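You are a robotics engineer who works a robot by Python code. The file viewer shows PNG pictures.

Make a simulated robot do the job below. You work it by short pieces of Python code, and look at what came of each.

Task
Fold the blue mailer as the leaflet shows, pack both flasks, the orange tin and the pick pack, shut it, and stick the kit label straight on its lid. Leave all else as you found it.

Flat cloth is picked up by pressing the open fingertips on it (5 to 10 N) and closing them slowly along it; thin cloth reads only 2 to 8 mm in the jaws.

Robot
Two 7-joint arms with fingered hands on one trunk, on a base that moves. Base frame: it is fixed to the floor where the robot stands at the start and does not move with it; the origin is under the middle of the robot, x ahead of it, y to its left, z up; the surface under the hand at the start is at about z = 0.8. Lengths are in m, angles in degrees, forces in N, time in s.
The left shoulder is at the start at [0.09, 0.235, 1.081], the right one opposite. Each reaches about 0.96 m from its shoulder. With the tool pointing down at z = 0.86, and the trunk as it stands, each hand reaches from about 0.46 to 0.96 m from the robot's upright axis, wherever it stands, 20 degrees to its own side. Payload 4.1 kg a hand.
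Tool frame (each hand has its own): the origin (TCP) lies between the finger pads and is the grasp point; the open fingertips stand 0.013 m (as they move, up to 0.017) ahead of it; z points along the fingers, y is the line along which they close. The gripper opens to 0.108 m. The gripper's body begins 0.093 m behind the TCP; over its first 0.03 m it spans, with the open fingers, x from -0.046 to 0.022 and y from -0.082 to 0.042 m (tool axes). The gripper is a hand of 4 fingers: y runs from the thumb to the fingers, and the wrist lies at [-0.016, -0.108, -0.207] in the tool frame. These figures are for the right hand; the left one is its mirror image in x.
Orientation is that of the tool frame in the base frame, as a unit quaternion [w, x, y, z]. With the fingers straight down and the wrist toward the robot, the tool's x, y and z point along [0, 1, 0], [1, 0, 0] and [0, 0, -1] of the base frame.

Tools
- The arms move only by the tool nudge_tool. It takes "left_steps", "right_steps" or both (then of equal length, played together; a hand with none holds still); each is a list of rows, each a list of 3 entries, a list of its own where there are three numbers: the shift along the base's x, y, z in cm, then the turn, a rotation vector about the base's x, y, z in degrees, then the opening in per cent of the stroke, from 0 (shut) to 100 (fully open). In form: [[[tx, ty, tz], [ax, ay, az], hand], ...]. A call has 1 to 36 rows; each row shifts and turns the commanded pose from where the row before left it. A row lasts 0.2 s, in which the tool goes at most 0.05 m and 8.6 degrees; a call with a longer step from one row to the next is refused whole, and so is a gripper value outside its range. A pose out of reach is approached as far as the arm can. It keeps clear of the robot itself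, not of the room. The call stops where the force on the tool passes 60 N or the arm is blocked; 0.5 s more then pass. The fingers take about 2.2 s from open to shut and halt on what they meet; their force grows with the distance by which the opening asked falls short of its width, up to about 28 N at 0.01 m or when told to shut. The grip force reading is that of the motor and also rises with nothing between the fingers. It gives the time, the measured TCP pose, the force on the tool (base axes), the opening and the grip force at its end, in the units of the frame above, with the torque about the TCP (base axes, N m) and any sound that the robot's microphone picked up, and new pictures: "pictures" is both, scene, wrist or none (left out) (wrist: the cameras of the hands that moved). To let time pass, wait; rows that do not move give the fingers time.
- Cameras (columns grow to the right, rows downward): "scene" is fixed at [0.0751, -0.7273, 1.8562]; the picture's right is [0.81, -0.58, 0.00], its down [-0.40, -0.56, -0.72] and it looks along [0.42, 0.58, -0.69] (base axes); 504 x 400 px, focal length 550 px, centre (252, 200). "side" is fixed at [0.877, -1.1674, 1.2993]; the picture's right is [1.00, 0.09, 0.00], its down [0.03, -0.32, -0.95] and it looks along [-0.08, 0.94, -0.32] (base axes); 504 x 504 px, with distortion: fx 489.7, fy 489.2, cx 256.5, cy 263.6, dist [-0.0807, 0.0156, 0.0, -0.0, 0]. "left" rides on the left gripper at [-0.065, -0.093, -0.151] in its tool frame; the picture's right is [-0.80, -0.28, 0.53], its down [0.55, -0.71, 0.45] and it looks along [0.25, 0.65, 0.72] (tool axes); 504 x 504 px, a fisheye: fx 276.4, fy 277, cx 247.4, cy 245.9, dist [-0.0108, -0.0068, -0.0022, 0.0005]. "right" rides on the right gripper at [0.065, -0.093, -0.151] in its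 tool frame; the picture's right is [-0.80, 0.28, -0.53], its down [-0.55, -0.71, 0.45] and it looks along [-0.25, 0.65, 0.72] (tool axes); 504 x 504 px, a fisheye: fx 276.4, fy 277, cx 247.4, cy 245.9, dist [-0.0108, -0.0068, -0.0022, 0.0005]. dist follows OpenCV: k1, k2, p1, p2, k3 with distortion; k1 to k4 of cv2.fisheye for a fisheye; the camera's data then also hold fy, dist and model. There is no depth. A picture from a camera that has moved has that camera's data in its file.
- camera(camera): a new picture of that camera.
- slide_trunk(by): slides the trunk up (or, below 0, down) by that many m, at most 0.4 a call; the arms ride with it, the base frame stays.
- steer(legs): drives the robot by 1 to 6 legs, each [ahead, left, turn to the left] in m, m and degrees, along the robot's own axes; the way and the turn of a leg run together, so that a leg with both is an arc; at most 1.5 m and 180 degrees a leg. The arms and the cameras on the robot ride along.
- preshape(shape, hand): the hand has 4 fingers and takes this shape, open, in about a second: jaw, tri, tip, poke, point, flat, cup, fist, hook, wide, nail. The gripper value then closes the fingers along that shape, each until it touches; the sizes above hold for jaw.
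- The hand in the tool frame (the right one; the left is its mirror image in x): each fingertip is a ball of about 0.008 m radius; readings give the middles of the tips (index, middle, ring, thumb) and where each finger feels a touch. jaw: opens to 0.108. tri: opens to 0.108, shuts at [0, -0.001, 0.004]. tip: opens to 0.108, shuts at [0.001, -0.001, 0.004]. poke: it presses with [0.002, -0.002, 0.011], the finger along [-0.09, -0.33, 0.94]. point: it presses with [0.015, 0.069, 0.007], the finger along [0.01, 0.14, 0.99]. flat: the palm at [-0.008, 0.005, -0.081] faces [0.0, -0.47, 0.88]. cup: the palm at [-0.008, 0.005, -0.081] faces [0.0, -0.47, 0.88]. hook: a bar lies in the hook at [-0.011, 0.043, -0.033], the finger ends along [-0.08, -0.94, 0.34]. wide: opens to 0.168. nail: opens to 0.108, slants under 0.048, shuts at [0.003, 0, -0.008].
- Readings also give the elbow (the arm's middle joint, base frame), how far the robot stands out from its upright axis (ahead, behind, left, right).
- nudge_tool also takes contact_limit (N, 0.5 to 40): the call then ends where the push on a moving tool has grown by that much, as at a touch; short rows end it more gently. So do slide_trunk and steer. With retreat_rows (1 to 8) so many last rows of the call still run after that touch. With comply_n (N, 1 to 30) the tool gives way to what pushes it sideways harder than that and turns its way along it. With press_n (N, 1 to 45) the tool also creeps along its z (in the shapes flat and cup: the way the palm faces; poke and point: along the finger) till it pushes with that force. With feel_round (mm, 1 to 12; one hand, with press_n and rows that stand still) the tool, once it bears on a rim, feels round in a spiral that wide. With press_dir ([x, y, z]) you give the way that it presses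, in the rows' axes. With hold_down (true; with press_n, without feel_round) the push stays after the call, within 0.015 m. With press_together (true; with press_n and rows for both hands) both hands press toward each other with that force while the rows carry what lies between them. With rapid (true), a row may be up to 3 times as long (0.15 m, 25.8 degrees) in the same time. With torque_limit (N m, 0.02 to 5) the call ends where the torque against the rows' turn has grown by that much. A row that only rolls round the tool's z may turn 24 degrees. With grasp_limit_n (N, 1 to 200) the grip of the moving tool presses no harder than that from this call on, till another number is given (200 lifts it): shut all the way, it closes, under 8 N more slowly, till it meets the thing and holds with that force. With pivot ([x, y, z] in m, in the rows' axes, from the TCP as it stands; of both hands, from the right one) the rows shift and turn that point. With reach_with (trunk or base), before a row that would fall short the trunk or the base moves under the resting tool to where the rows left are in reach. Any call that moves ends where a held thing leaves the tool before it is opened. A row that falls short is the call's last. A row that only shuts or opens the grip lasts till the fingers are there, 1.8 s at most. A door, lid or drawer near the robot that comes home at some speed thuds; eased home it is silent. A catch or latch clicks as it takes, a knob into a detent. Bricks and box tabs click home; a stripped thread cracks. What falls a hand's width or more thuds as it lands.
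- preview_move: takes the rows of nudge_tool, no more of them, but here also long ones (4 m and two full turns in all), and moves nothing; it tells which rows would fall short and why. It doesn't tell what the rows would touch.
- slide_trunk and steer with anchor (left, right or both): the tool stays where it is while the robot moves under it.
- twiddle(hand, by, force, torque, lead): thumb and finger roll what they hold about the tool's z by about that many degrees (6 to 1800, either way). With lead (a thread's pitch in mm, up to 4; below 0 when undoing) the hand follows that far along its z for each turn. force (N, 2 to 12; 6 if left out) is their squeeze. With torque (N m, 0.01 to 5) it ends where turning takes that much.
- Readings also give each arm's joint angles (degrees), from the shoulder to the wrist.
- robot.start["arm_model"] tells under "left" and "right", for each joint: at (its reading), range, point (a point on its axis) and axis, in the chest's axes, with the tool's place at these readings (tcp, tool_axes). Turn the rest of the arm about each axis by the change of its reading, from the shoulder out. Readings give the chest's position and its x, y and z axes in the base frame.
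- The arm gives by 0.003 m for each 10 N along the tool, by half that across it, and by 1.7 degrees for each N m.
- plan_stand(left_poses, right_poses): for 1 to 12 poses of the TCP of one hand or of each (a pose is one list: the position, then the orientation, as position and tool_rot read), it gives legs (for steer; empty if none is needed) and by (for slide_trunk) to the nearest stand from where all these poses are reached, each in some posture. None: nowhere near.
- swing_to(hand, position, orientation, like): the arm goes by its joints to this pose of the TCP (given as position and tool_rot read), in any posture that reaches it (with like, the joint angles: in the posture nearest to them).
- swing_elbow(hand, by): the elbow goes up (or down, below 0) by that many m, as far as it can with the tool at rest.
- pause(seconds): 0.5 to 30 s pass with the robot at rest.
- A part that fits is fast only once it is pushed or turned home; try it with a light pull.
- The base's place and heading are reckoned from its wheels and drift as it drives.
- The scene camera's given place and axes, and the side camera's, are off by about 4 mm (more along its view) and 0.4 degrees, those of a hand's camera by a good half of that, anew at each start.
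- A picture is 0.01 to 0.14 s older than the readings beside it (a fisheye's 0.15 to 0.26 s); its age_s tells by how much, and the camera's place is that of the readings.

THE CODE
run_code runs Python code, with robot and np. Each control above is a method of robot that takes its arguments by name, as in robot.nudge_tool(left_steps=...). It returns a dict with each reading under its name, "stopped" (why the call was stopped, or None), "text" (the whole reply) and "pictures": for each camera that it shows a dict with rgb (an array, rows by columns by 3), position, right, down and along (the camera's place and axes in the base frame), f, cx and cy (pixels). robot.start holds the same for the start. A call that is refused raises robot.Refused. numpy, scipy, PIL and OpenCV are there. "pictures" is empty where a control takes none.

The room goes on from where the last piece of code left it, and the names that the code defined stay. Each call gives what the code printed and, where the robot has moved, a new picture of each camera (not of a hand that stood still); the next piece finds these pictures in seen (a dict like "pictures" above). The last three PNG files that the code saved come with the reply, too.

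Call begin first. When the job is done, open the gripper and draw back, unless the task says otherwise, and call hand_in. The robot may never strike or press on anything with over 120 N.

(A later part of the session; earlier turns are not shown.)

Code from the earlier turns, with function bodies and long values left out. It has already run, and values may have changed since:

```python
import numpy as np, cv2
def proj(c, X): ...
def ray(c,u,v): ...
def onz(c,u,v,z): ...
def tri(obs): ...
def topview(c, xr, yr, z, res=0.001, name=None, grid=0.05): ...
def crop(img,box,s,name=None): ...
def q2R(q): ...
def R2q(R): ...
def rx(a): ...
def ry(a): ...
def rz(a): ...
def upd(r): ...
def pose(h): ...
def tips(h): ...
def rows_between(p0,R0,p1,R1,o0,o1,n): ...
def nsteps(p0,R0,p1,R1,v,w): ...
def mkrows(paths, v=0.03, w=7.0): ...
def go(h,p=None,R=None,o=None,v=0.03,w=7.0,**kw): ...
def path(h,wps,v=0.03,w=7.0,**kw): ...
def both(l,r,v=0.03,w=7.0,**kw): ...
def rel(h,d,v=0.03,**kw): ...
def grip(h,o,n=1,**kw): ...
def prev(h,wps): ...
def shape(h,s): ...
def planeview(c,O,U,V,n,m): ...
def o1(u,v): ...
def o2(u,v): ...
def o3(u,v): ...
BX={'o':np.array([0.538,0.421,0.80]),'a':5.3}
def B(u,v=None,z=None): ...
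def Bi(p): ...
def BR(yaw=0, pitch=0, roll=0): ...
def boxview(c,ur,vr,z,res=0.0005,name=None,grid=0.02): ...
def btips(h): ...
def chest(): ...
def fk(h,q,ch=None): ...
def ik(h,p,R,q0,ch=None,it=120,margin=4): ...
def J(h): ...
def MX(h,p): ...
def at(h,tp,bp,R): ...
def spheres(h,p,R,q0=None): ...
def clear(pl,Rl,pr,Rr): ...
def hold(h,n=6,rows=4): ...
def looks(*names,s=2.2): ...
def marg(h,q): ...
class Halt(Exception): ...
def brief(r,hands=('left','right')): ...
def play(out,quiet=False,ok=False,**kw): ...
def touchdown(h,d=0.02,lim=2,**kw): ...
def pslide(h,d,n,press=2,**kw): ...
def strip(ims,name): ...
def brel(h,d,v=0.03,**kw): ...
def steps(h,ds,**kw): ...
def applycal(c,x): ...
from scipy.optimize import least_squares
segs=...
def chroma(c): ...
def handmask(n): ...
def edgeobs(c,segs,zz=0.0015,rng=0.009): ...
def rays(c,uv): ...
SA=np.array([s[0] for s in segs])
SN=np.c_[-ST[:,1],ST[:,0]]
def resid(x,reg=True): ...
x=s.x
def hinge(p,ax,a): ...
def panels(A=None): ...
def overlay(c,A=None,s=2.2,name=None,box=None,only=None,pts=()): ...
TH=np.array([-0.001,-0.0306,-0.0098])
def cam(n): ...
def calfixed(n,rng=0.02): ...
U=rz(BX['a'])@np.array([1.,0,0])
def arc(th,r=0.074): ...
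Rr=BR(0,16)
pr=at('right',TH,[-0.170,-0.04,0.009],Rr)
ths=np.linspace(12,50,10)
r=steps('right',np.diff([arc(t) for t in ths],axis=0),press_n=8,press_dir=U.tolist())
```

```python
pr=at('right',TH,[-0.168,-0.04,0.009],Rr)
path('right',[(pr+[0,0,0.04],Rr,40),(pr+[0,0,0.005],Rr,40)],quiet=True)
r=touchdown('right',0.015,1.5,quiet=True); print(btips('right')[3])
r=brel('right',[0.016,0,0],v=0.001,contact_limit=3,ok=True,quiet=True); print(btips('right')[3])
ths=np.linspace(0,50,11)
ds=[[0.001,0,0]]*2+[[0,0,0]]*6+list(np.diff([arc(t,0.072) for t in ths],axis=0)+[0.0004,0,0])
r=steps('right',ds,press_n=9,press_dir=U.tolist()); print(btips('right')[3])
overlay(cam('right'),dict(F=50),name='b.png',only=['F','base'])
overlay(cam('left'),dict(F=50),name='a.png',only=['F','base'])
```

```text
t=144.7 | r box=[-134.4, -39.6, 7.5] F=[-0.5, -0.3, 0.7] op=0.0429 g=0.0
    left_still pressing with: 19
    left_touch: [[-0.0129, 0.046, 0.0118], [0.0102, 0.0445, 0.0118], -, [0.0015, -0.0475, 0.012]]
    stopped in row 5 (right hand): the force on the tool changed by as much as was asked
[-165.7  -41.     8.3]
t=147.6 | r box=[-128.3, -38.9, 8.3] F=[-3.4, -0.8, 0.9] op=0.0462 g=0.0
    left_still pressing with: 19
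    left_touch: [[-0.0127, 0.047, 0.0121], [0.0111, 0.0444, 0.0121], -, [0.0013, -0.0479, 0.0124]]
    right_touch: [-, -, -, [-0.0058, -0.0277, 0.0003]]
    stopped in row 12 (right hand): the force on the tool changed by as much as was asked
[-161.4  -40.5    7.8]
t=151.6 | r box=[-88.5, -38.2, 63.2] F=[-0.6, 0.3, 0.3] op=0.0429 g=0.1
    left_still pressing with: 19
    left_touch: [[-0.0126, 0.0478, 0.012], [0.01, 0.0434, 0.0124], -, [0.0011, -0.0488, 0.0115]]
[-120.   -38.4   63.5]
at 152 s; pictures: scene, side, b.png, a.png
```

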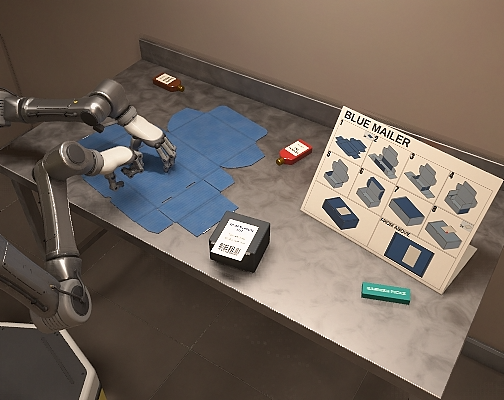

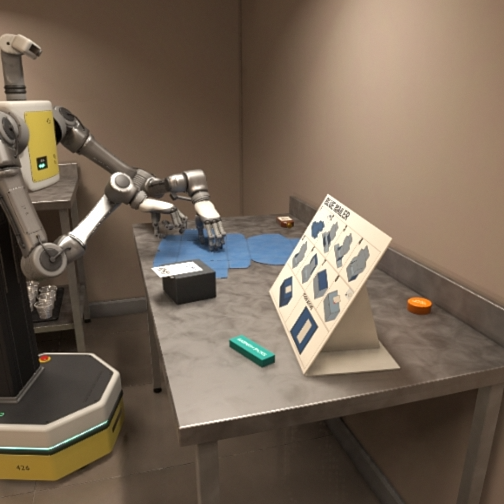

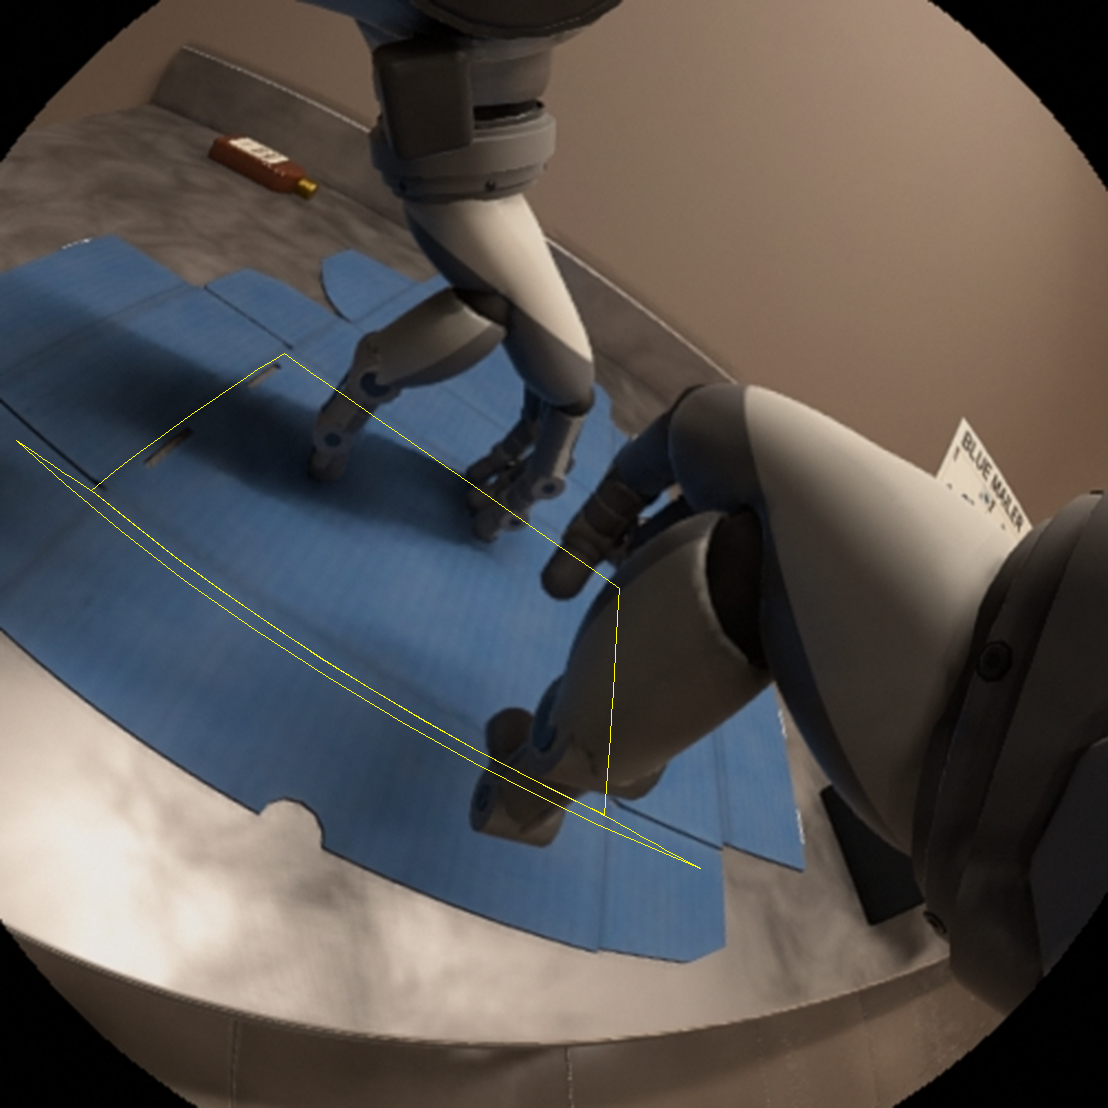

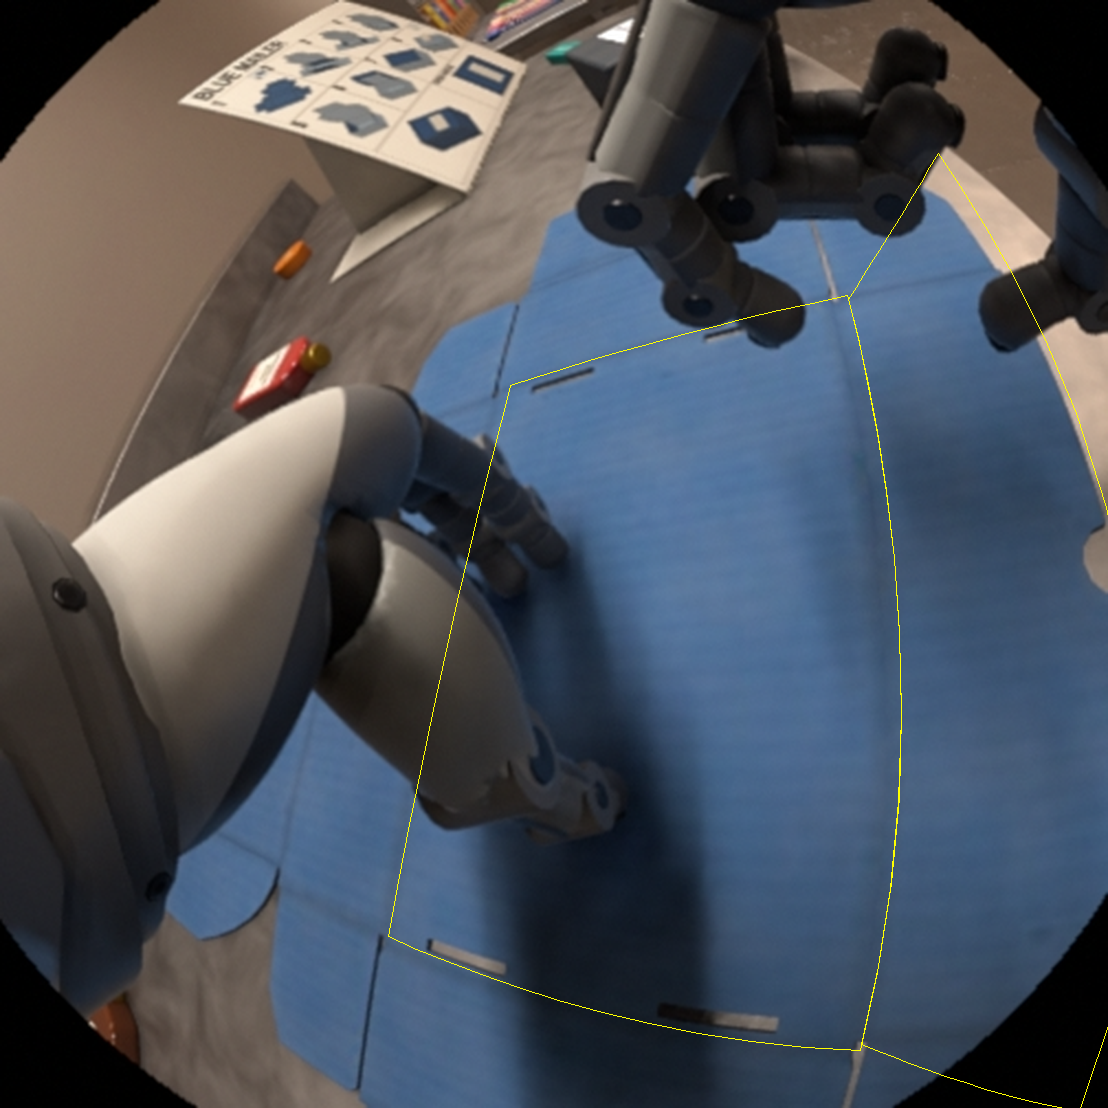

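```python
go('right',B(-0.06,-0.2,0.13),BR(0,5),quiet=True)
r=play({'left':[[[0,0,0],[0,0,0],70]]*3},press_n=9,press_dir=[0,0,-1])
r=pslide('left',[-0.062,0.02,0],16,9)
rel('left',[0,0,0.06],quiet=True); go('left',B(0.0,0.2,0.16),BR(-30,0),quiet=True)
r=upd(robot.steer(legs=[[-0.09,0.0,3.5]])); print(r['robot x, y, heading'])
robot.pause(seconds=0.5)
cl=cam('left'); cr=cam('right')
boxview(cl,(-0.3,0.2),(-0.3,0.35),0.001,0.0005,'a.png')
boxview(cr,(-0.3,0.2),(-0.3,0.35),0.001,0.0005,'b.png')
```

```text
t=154.2 | l box=[19.8, 17.8, 14.7] F=[1.5, -0.7, 9.9] op=0.0717 g=0.6
    left_mean force: [2.37, 0.49, 12.33]
    left_touch: [[-0.0128, 0.0482, 0.0123], [0.0113, 0.0442, 0.0118], -, [0.0008, -0.0487, 0.0117]]
    right_mean force: [-0.1, 0.04, -0.05]
t=157.8 | l box=[-42.0, 36.3, 15.1] F=[4.3, -1.9, 10.4] op=0.0727 g=0.3
    left_touch: [[-0.0132, 0.0491, 0.0122], [0.0096, 0.0461, 0.0127], -, [0.0009, -0.0493, 0.0121]]
[-0.1666, 0.3555, 8.9]
at 163 s; pictures: scene, right, left, side, a.png, b.png
```

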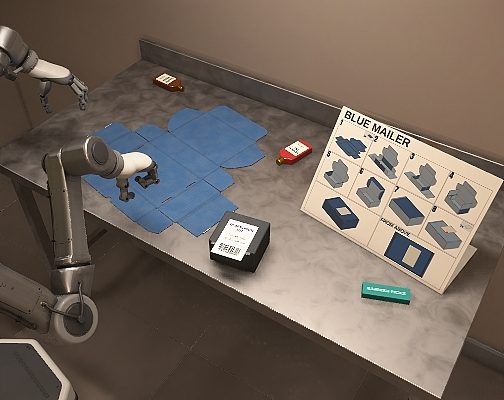

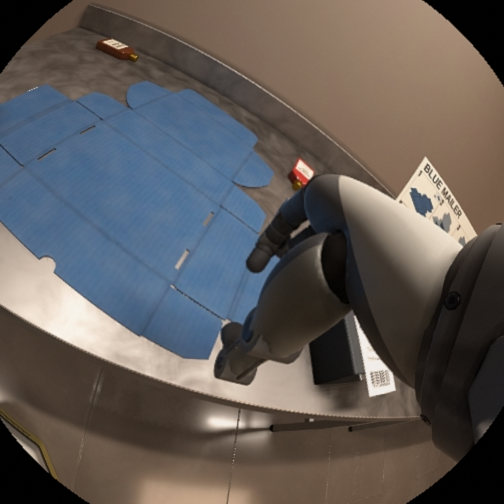

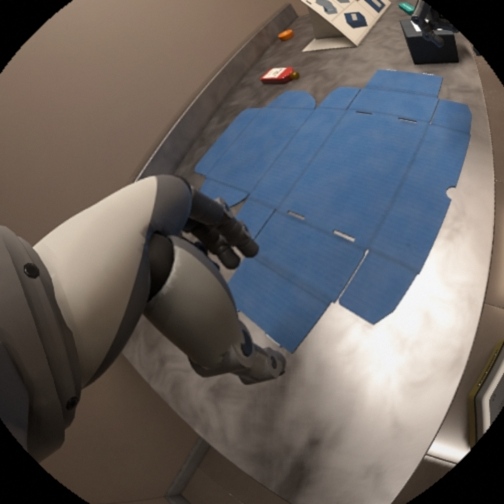

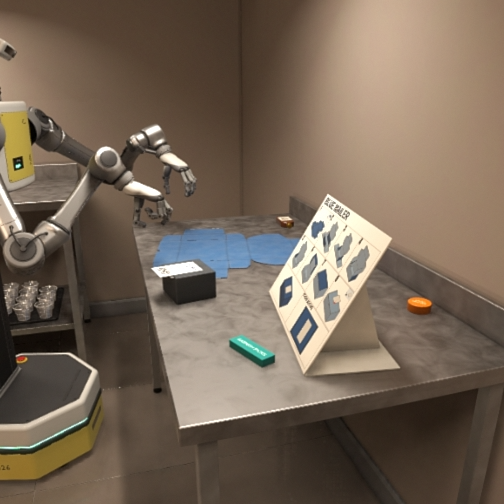

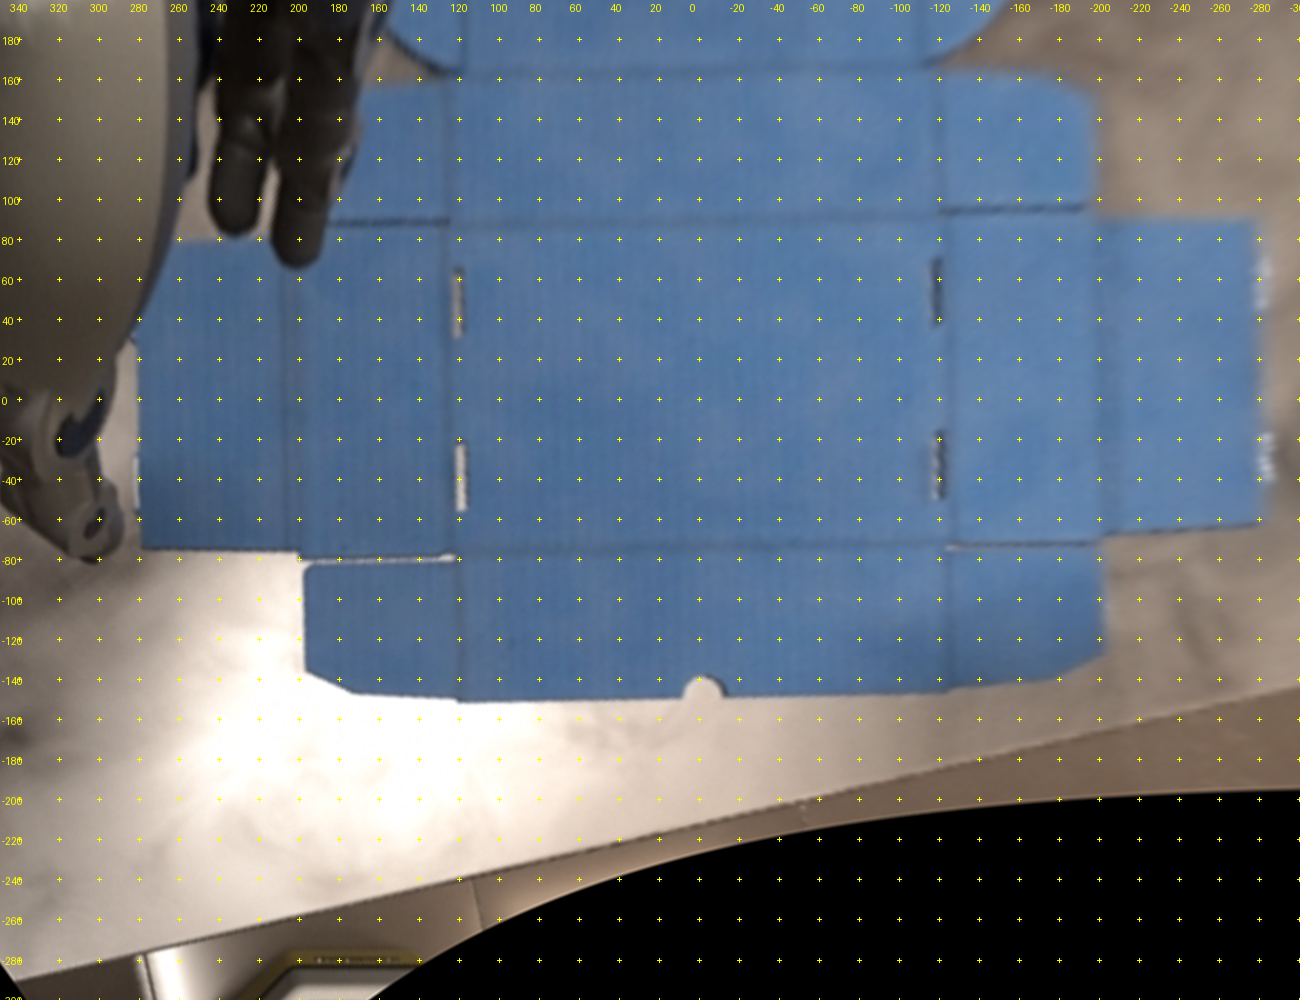

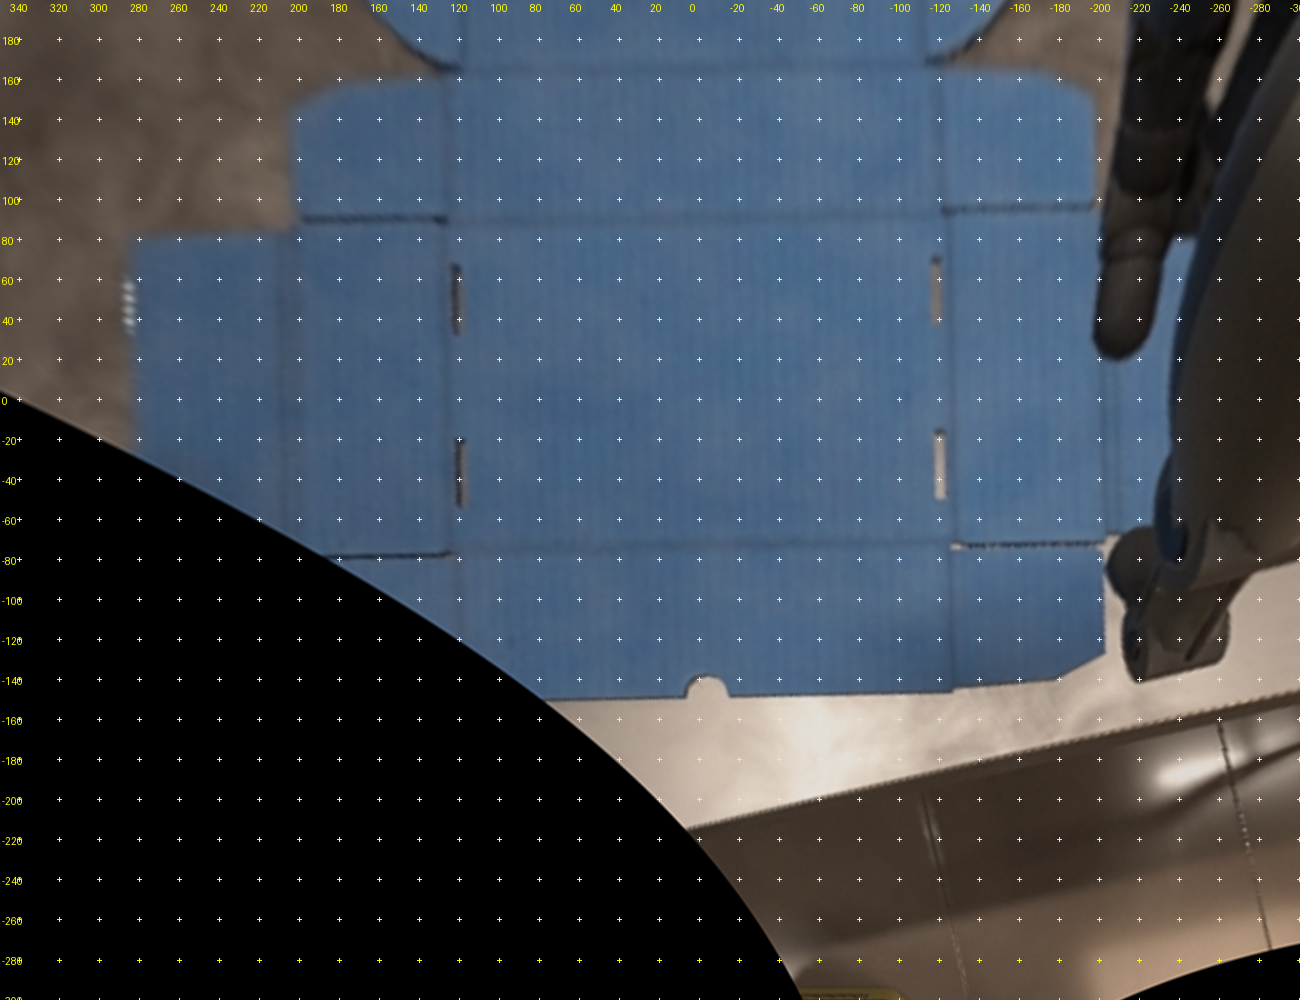

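```python
def fitflat(cs,rng=0.015,use=None):
    for rg in (rng,0.006):
        XS=[];K=[]
        for c in cs:
            for k,s_,u,v in edgeobs(c,segs,rng=rg):
                if use is None or k%12 in use: XS.append(Bi(onz(c,u,v,0.8015))); K.append(k)
        XS=np.array(XS);K=np.array(K)
        f=lambda y:((((XS-[y[0],y[1],0])@rz(y[2]*57.3))[:,:2]-SA[K])*SN[K]).sum(1)-OFF[K%12]
        y=least_squares(lambda y:f(y)/0.001,np.zeros(3),loss='soft_l1',x_scale=0.002).x
        BX['o']=B(y[0],y[1],0); BX['a']+=np.degrees(y[2])
    print('fit',len(K),'med %.4f'%np.median(np.abs(f(y))),BX)
OFF=x[15:27].copy()
fitflat([cl,cr])
r=shape('left','point'); print(r['left_fingertips'])
PT=np.array([0.015,0.069,0.007])
Rl=BR(-20,18); pl=at('left',PT,[-0.02,0.0,0.003],Rl)
path('left',[(pl+[0,0.05,0.08],Rl,None),(pl+[0,0,0.015],Rl,None)],quiet=True)
r=touchdown('left',0.03); print(btips('left'))
r=pslide('left',[0,0,0],3,4)
r=pslide('left',[-0.068,0.015,0],17,4); print(btips('left'))
overlay(cam('right'),name='b.png',only=['F','base'])
```

```text
fit 153 med 0.0005 {'o': array([0.55536829, 0.42107072, 0.8       ]), 'a': np.float64(10.068187403340634)}
[[-0.0147, 0.0727, -0.0025], [0.0118, -0.0092, -0.0539], [0.0272, -0.0108, -0.0629], [-0.0124, 0.0366, -0.0301]]
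t=169.4 | l box=[-77.0, 35.8, -12.2] F=[-1.0, 1.0, 1.2] op=0.0000 g=0.0
    left_touch: [[-0.0152, 0.0656, 0.0059], -, -, -]
    stopped in row 10 (left hand): the force on the tool changed by as much as was asked
[[-21.4   0.1   8.5]
 [-98.4  55.2  43. ]
 [-96.9  71.7  49.3]
 [-58.9  17.7  26.6]]
t=170.4 | l box=[-77.9, 35.3, -12.1] F=[1.0, 0.8, 2.9] op=0.1035 g=0.1
    left_mean force: [0.3, 0.73, 2.69]
    left_touch: [[-0.0144, 0.0657, 0.005], -, -, -]
    right_mean force: [0.28, -0.35, -0.11]
t=174.3 | l box=[-146.2, 51.1, -11.7] F=[-0.4, -0.1, 5.1] op=0.1035 g=0.2
    left_touch: [[-0.014, 0.0648, 0.0048], -, -, -]
[[ -92.2   16.7    9.6]
 [-167.8   70.5   43.4]
 [-166.3   87.    49.6]
 [-128.3   33.    27.2]]
at 174 s; pictures: scene, left, side, b.png
```

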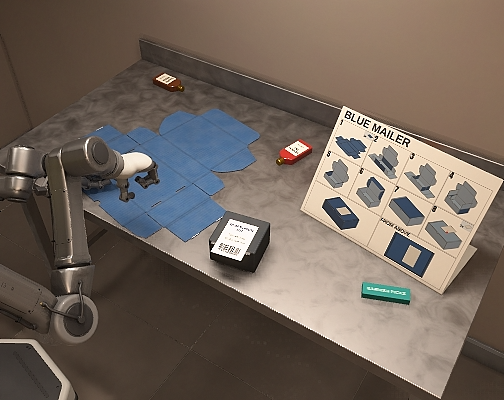

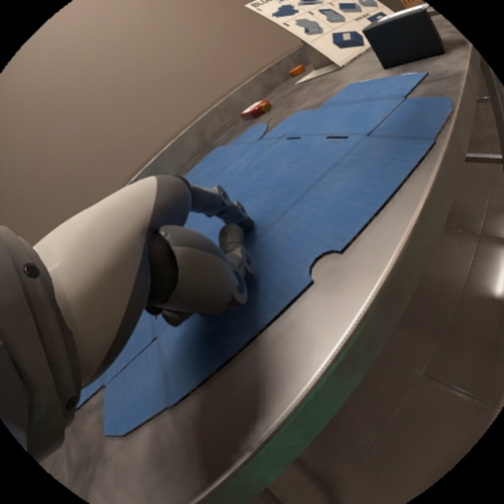

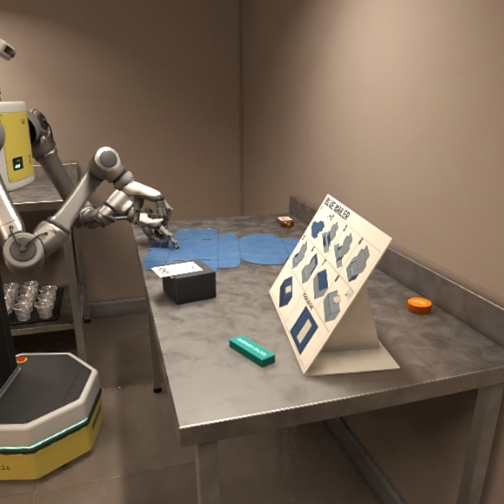

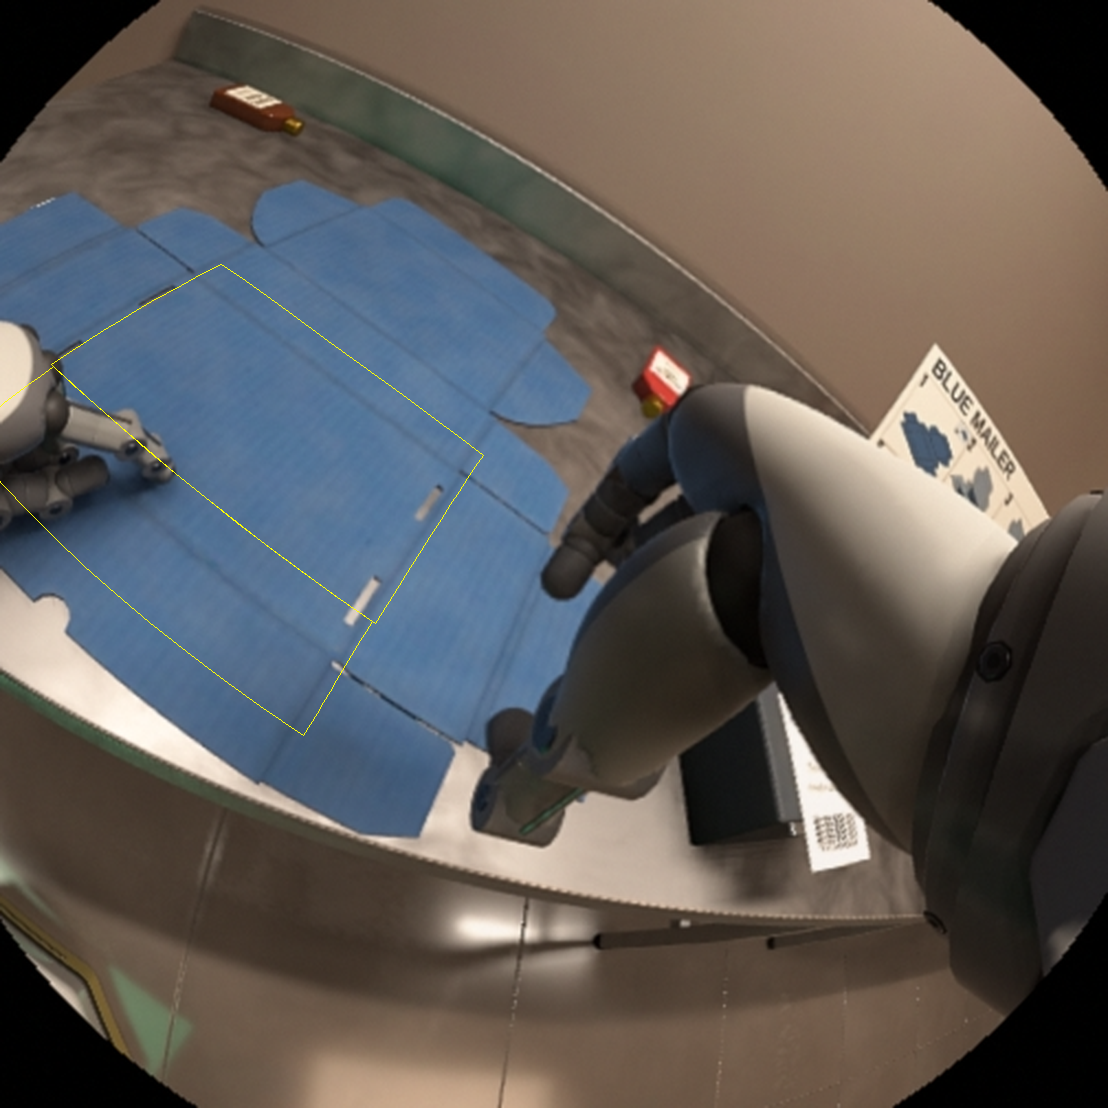

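```python
rel('left',[0,0,0.015],quiet=True)
BX['o']=B(-0.03,0.007,0); fitflat([cam('right')],0.02)
Rl=BR(-20,15); pl=at('left',PT,[0.02,0.0,0.003],Rl)
path('left',[(pl+[0,0.0,0.02],Rl,None),(pl+[0,0,0.008],Rl,None)],quiet=True)
r=touchdown('left',0.03,quiet=True)
r=pslide('left',[0,0,0],4,8,quiet=True)
r=pslide('left',[-0.045,0.008,0],22,8); print(btips('left'))
rel('left',[0,0,0.03],quiet=True)
cr=cam('right'); boxview(cr,(-0.3,0.2),(-0.3,0.35),0.001,0.0005,'b.png')
```

```text
fit 70 med 0.0003 {'o': array([0.52372694, 0.42314361, 0.8       ]), 'a': np.float64(9.737857891983777)}
t=178.1 | l box=[-39.8, 37.8, -8.7] F=[-0.1, 0.0, 1.2] op=0.1035 g=0.0
    left_touch: [[-0.0145, 0.0671, 0.006], -, -, -]
    stopped in row 6 (left hand): the force on the tool changed by as much as was asked
t=183.9 | l box=[-83.0, 43.3, -9.7] F=[2.7, 0.0, 7.3] op=0.1036 g=0.0
    left_touch: [[-0.0146, 0.0651, 0.0053], -, -, -]
[[ -27.7    7.4    8.8]
 [-102.6   61.8   46.4]
 [-101.1   78.2   52.9]
 [ -63.5   24.8   28.2]]
at 185 s; pictures: scene, left, side, b.png
```

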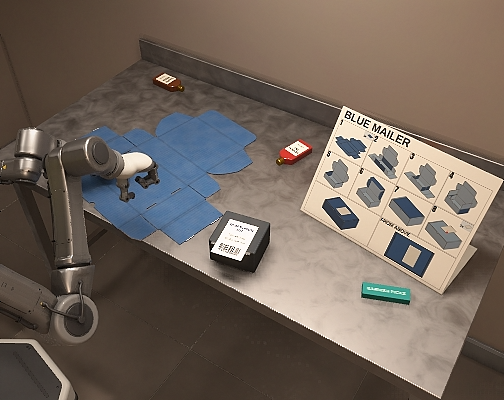

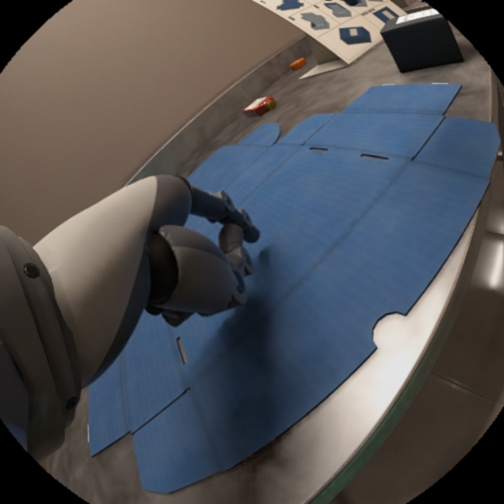

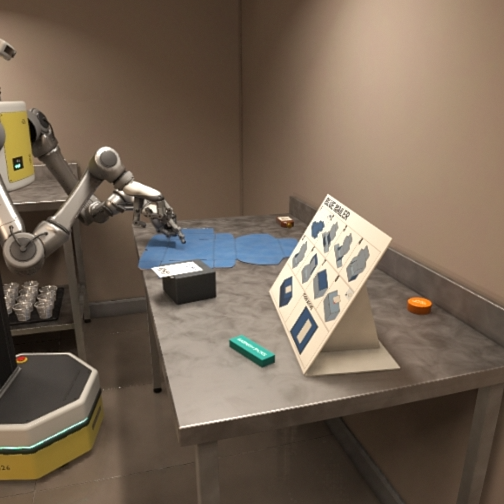

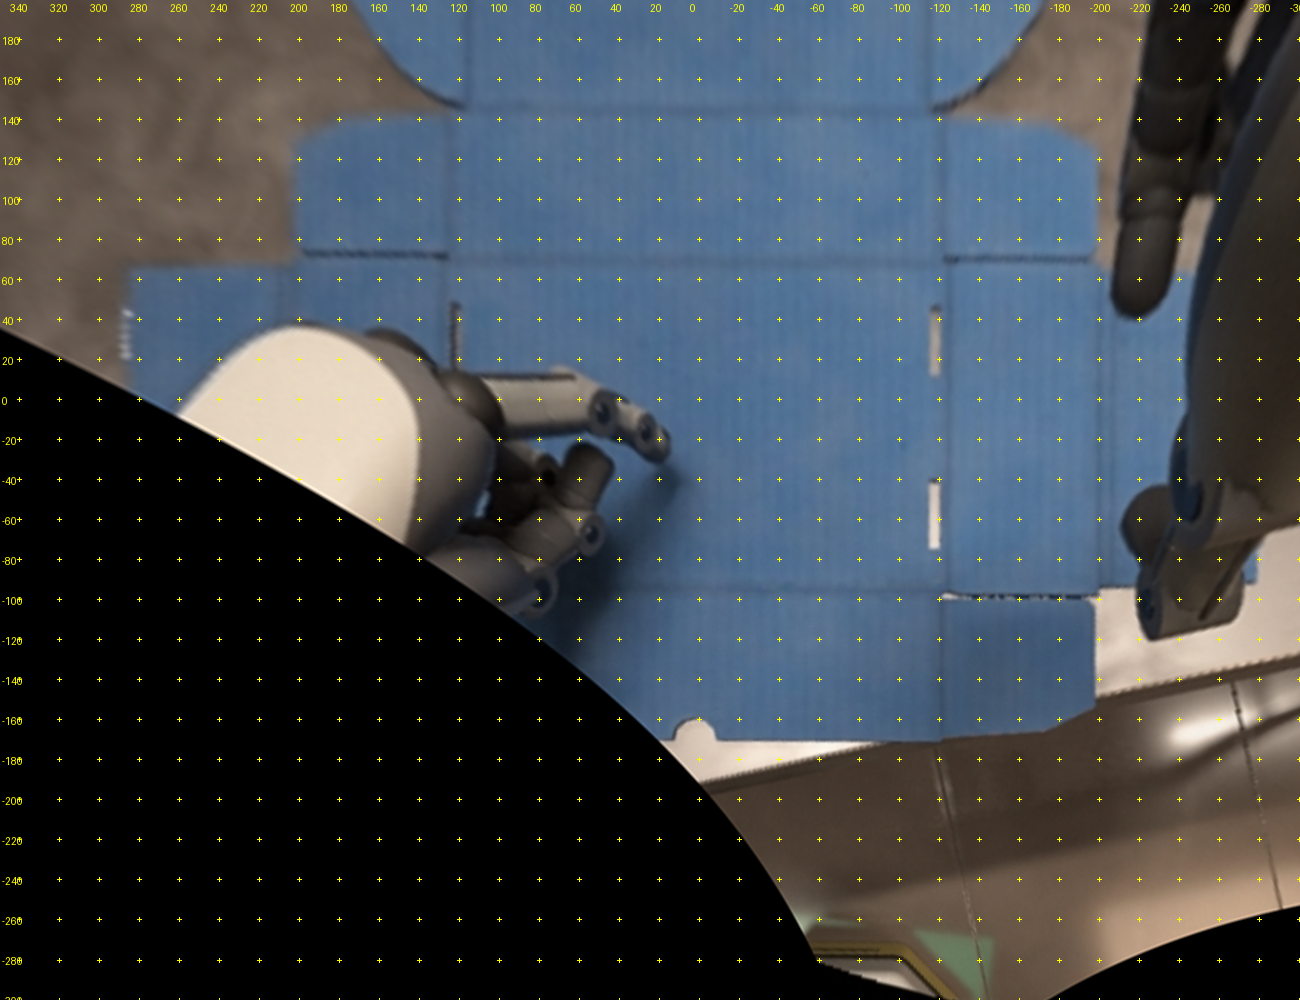

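```python
BX['o']=B(-0.013,0.002,0); fitflat([cr],0.012)
rel('left',[0,0,0.06],quiet=True); shape('left','nail'); grip('left',40,quiet=True)
IX=np.array([0.0018,0.0288,-0.0083])
Rn=BR(0,-8)
pl=at('left',IX,[0.098,0.225,0.01],Rn); pr=at('right',IX,[0.098,-0.225,0.01],Rn)
both([(pl+[0,0,0.06],Rn,40),(pl+[0,0,0.008],Rn,40)],[(pr+[0,0,0.1],Rn,40),(pr+[0,0,0.008],Rn,40)])
touchdown('left',0.02,1.5,quiet=True); print(btips('left')); touchdown('right',0.02,1.5,quiet=True); print(btips('right'))
d=(rz(BX['a'])@np.array([-0.041,0,0])*100/16).tolist()
r=play({'left':[[d,[0,0,0],40]]*16,'right':[[d,[0,0,0],40]]*16},press_n=1.5,press_dir=[0,0,-1])
both([(pose('left')[0]+[0.004,0,0],None,None),(B(0.0,0.22,0.14),BR(-25,0),None)],[(pose('right')[0]+[0.004,0,0],None,None),(B(0.0,-0.22,0.14),BR(25,0),None)],quiet=True)
robot.pause(seconds=0.5)
cr=cam('right'); cl=cam('left'); boxview(cr,(-0.3,0.2),(-0.3,0.35),0.001,0.0005,'b.png')
```

```text
fit 69 med 0.0006 {'o': array([0.51005827, 0.42371938, 0.8       ]), 'a': np.float64(9.42766375362682)}
t=191.9 | l box=[72.8, 227.9, 14.2] F=[0.3, -0.0, 0.0] op=0.0426 g=0.2 | r box=[69.4, -225.8, 15.7] F=[-0.3, 0.2, 1.0] op=0.0429 g=0.0
t=193.7 | l box=[71.5, 229.1, 6.2] F=[-0.3, 0.4, 0.3] op=0.0434 g=0.1
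    left_touch: [[-0.0045, 0.0271, 0.0022], -, -, -]
    stopped in row 6 (left hand): the force on the tool changed by as much as was asked
[[101.2 229.    9.1]
 [ 74.6 238.7  57.4]
 [ 73.4 256.   66.6]
 [ 43.1 230.2  19.5]]
t=195.6 | r box=[67.7, -224.8, 5.3] F=[-0.4, 0.9, 1.5] op=0.0431 g=0.1
    right_touch: [[0.0035, 0.0269, 0.0005], -, -, -]
    stopped in row 7 (right hand): the force on the tool changed by as much as was asked
[[  98.  -223.7    8.6]
 [  69.6 -234.3   56.6]
 [  69.  -251.6   65.4]
 [  39.1 -225.1   18.5]]
t=199.2 | l box=[30.9, 228.2, 4.4] F=[0.3, 0.1, 0.5] op=0.0444 g=0.1 | r box=[29.3, -225.6, 5.2] F=[-0.4, 0.2, -0.4] op=0.0437 g=0.0
    left_touch: [[-0.0018, 0.027, 0.0], -, -, -]
    right_touch: [[0.0005, 0.0261, -0.0014], -, -, -]
at 201 s; pictures: scene, right, left, side, b.png
```

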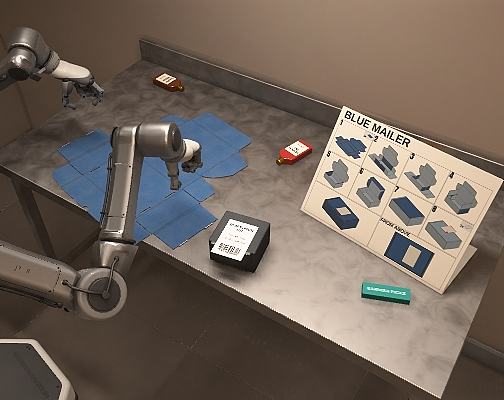

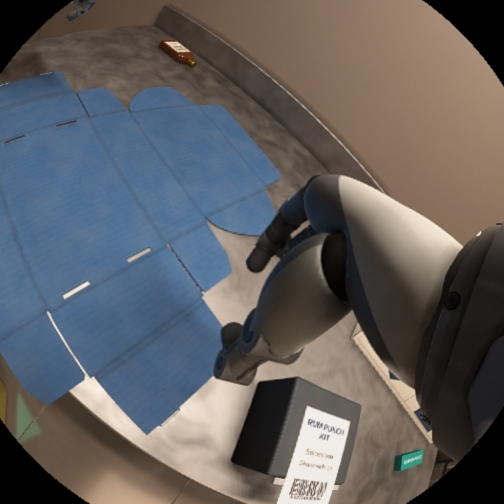

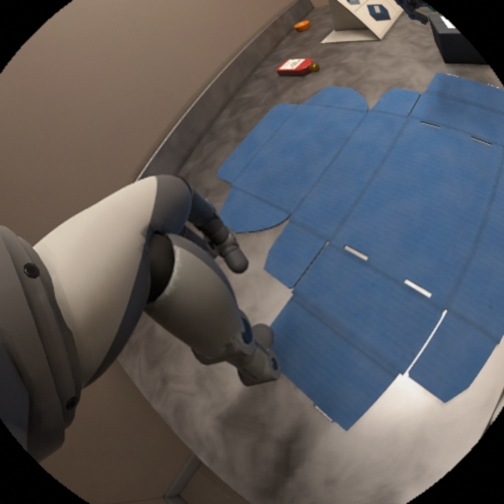

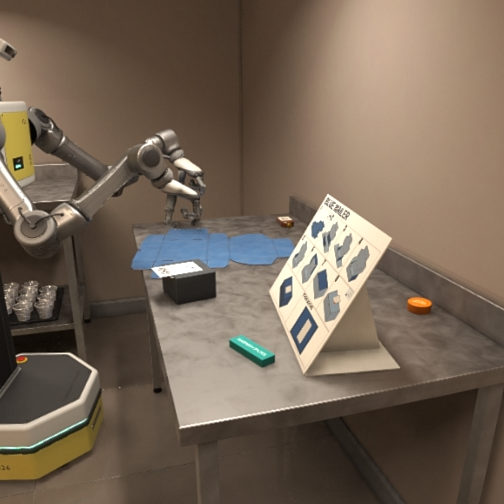

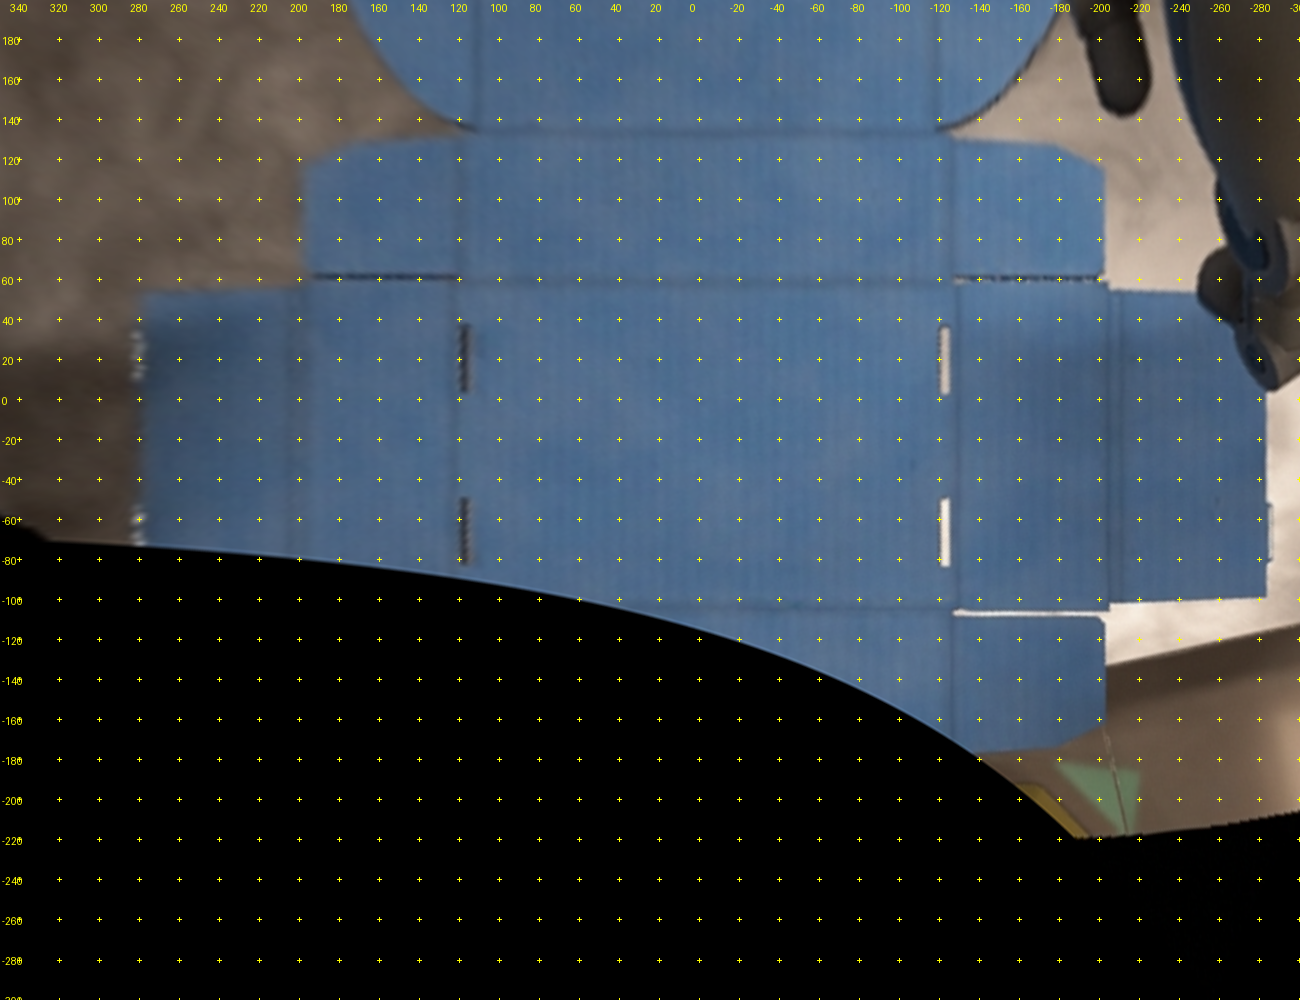

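```python
BX['o']=B(-0.023,-0.003,0); fitflat([cr,cl],0.012)
shape('left','jaw')
Rl=BR(-65,0); pl=B(0.025,0.055,0.0155)
Rr=BR(5,30)
def thumbF(th,r=0.060,off=0.0095,v=-0.10):
    t=np.radians(th); return np.array([-0.0813-r*np.cos(t)-off*np.sin(t),v,0.001+r*np.sin(t)-off*np.cos(t)])
p0=at('right',TH,[-0.19,-0.10,-0.012],Rr); p1=at('right',TH,[-0.145,-0.10,-0.012],Rr)
for p,R in ((p0,Rr),(at('right',TH,thumbF(120),BR(10,0)),BR(10,0))): clear(pl,Rl,p,R)
prev('right',[(B(-0.1,-0.15,0.08),BR(5,20),None),(p0+[0,0,0.04],Rr,None),(p0,Rr,None),(p1,Rr,None)])
q,e=ik('right',p0,Rr,J('right')); print(np.round(Bi(fk('right',q)[2]),3))
```

```text
fit 148 med 0.0004 {'o': array([0.48642265, 0.41792388, 0.8       ]), 'a': np.float64(9.468082099592989)}
gap 0.191 (np.int64(6), np.int64(6)) ik err 0.0000 0.0000 [ 43.  21. -39.  87.  54. -69. -15.] [-16.   7. -32. 121. -32. -43.  32.]
gap 0.083 (np.int64(6), np.int64(6)) ik err 0.0000 0.0001 [ 43.  21. -39.  87.  54. -69. -15.] [ 26.  19. -31. 111.  12. -89.  34.]
every row is in reach
right fingertips at the last pose, as now bent (base frame): [[0.409, 0.312, 0.818], [0.363, 0.289, 0.839], [0.359, 0.271, 0.845], [0.359, 0.298, 0.789]]
[[-0.582 -0.125  0.412]
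 [-0.588 -0.198  0.413]
 [-0.619 -0.21   0.303]
 [-0.665 -0.223  0.037]
 [-0.567 -0.172  0.033]
 [-0.354 -0.13   0.12 ]
 [-0.303 -0.125  0.098]]
at 202 s; pictures: scene, left, side
```

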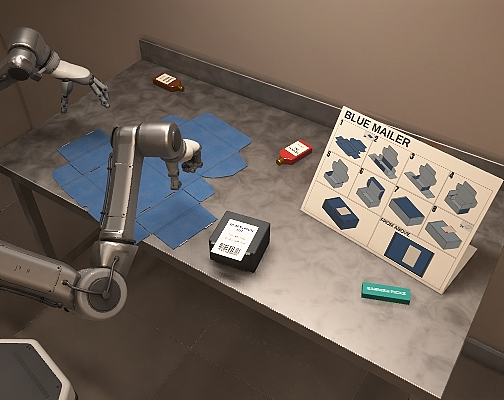

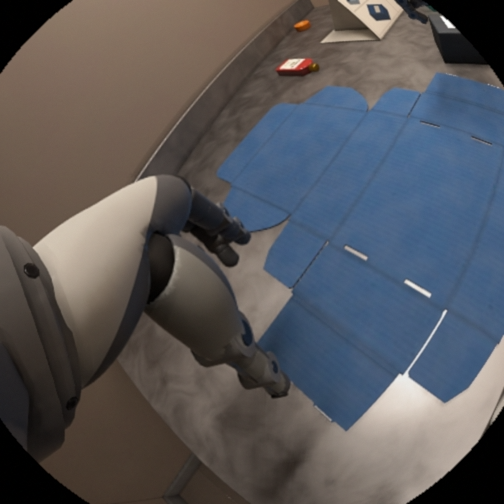

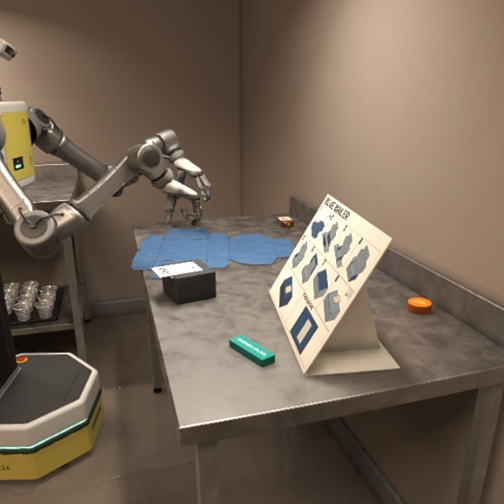

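```python
path('left',[(pl+[0,0.03,0.07],Rl,60),(pl+[0,0,0.01],Rl,60)],quiet=True)
touchdown('left',0.03,quiet=True); hold('left',10,5)
path('right',[(B(-0.1,-0.15,0.09),BR(5,20),44),(p0+[0,0,0.04],Rr,44)])
go('right',p0,Rr,44,v=0.005,contact_limit=3)
go('right',p1,Rr,44,v=0.005,contact_limit=3,ok=True); print(btips('right'))
overlay(cam('right'),name='b.png',only=['F','base'])
```

```text
t=207.0 | l box=[26.9, 55.8, 15.7] F=[-0.5, -0.4, 0.1] op=0.0640 g=0.1
    left_touch: [-, [0.0135, 0.0388, 0.013], -, -]
    stopped in row 7 (left hand): the force on the tool changed by as much as was asked
t=208.3 | l box=[26.9, 55.8, 15.3] F=[-0.4, 0.2, 9.7] op=0.0643 g=0.1
    left_mean force: [0.15, -0.28, 8.59]
    left_still pressing with: 10
    left_touch: [-, [0.0114, 0.0391, 0.0128], -, [0.0013, -0.045, 0.0122]]
    right_mean force: [-0.08, -0.22, -0.19]
t=211.5 | r box=[-157.7, -94.1, 35.4] F=[-0.1, 0.5, -0.4] op=0.0477 g=0.0
    left_still pressing with: 10
    left_touch: [-, [0.0091, 0.0401, 0.013], -, [0.0008, -0.0443, 0.0126]]
t=213.8 | r box=[-159.1, -98.1, -5.9] F=[0.5, -0.4, -0.4] op=0.0477 g=0.0
    left_still pressing with: 10
    left_touch: [[-0.013, 0.0391, 0.0118], [0.0125, 0.0369, 0.0116], -, [-0.0001, -0.0413, 0.0118]]
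t=216.5 | r box=[-113.3, -95.1, -5.6] F=[0.2, -0.1, 0.2] op=0.0477 g=0.2
    left_still pressing with: 10
    left_touch: [[-0.0126, 0.0388, 0.0124], [0.0135, 0.0374, 0.0119], -, [0.0004, -0.0424, 0.0118]]
[[ -90.9  -93.6   17. ]
 [-142.5 -107.3   36. ]
 [-146.9 -125.    42.4]
 [-145.3 -100.   -14.1]]
at 216 s; pictures: scene, right, left, side, b.png
```

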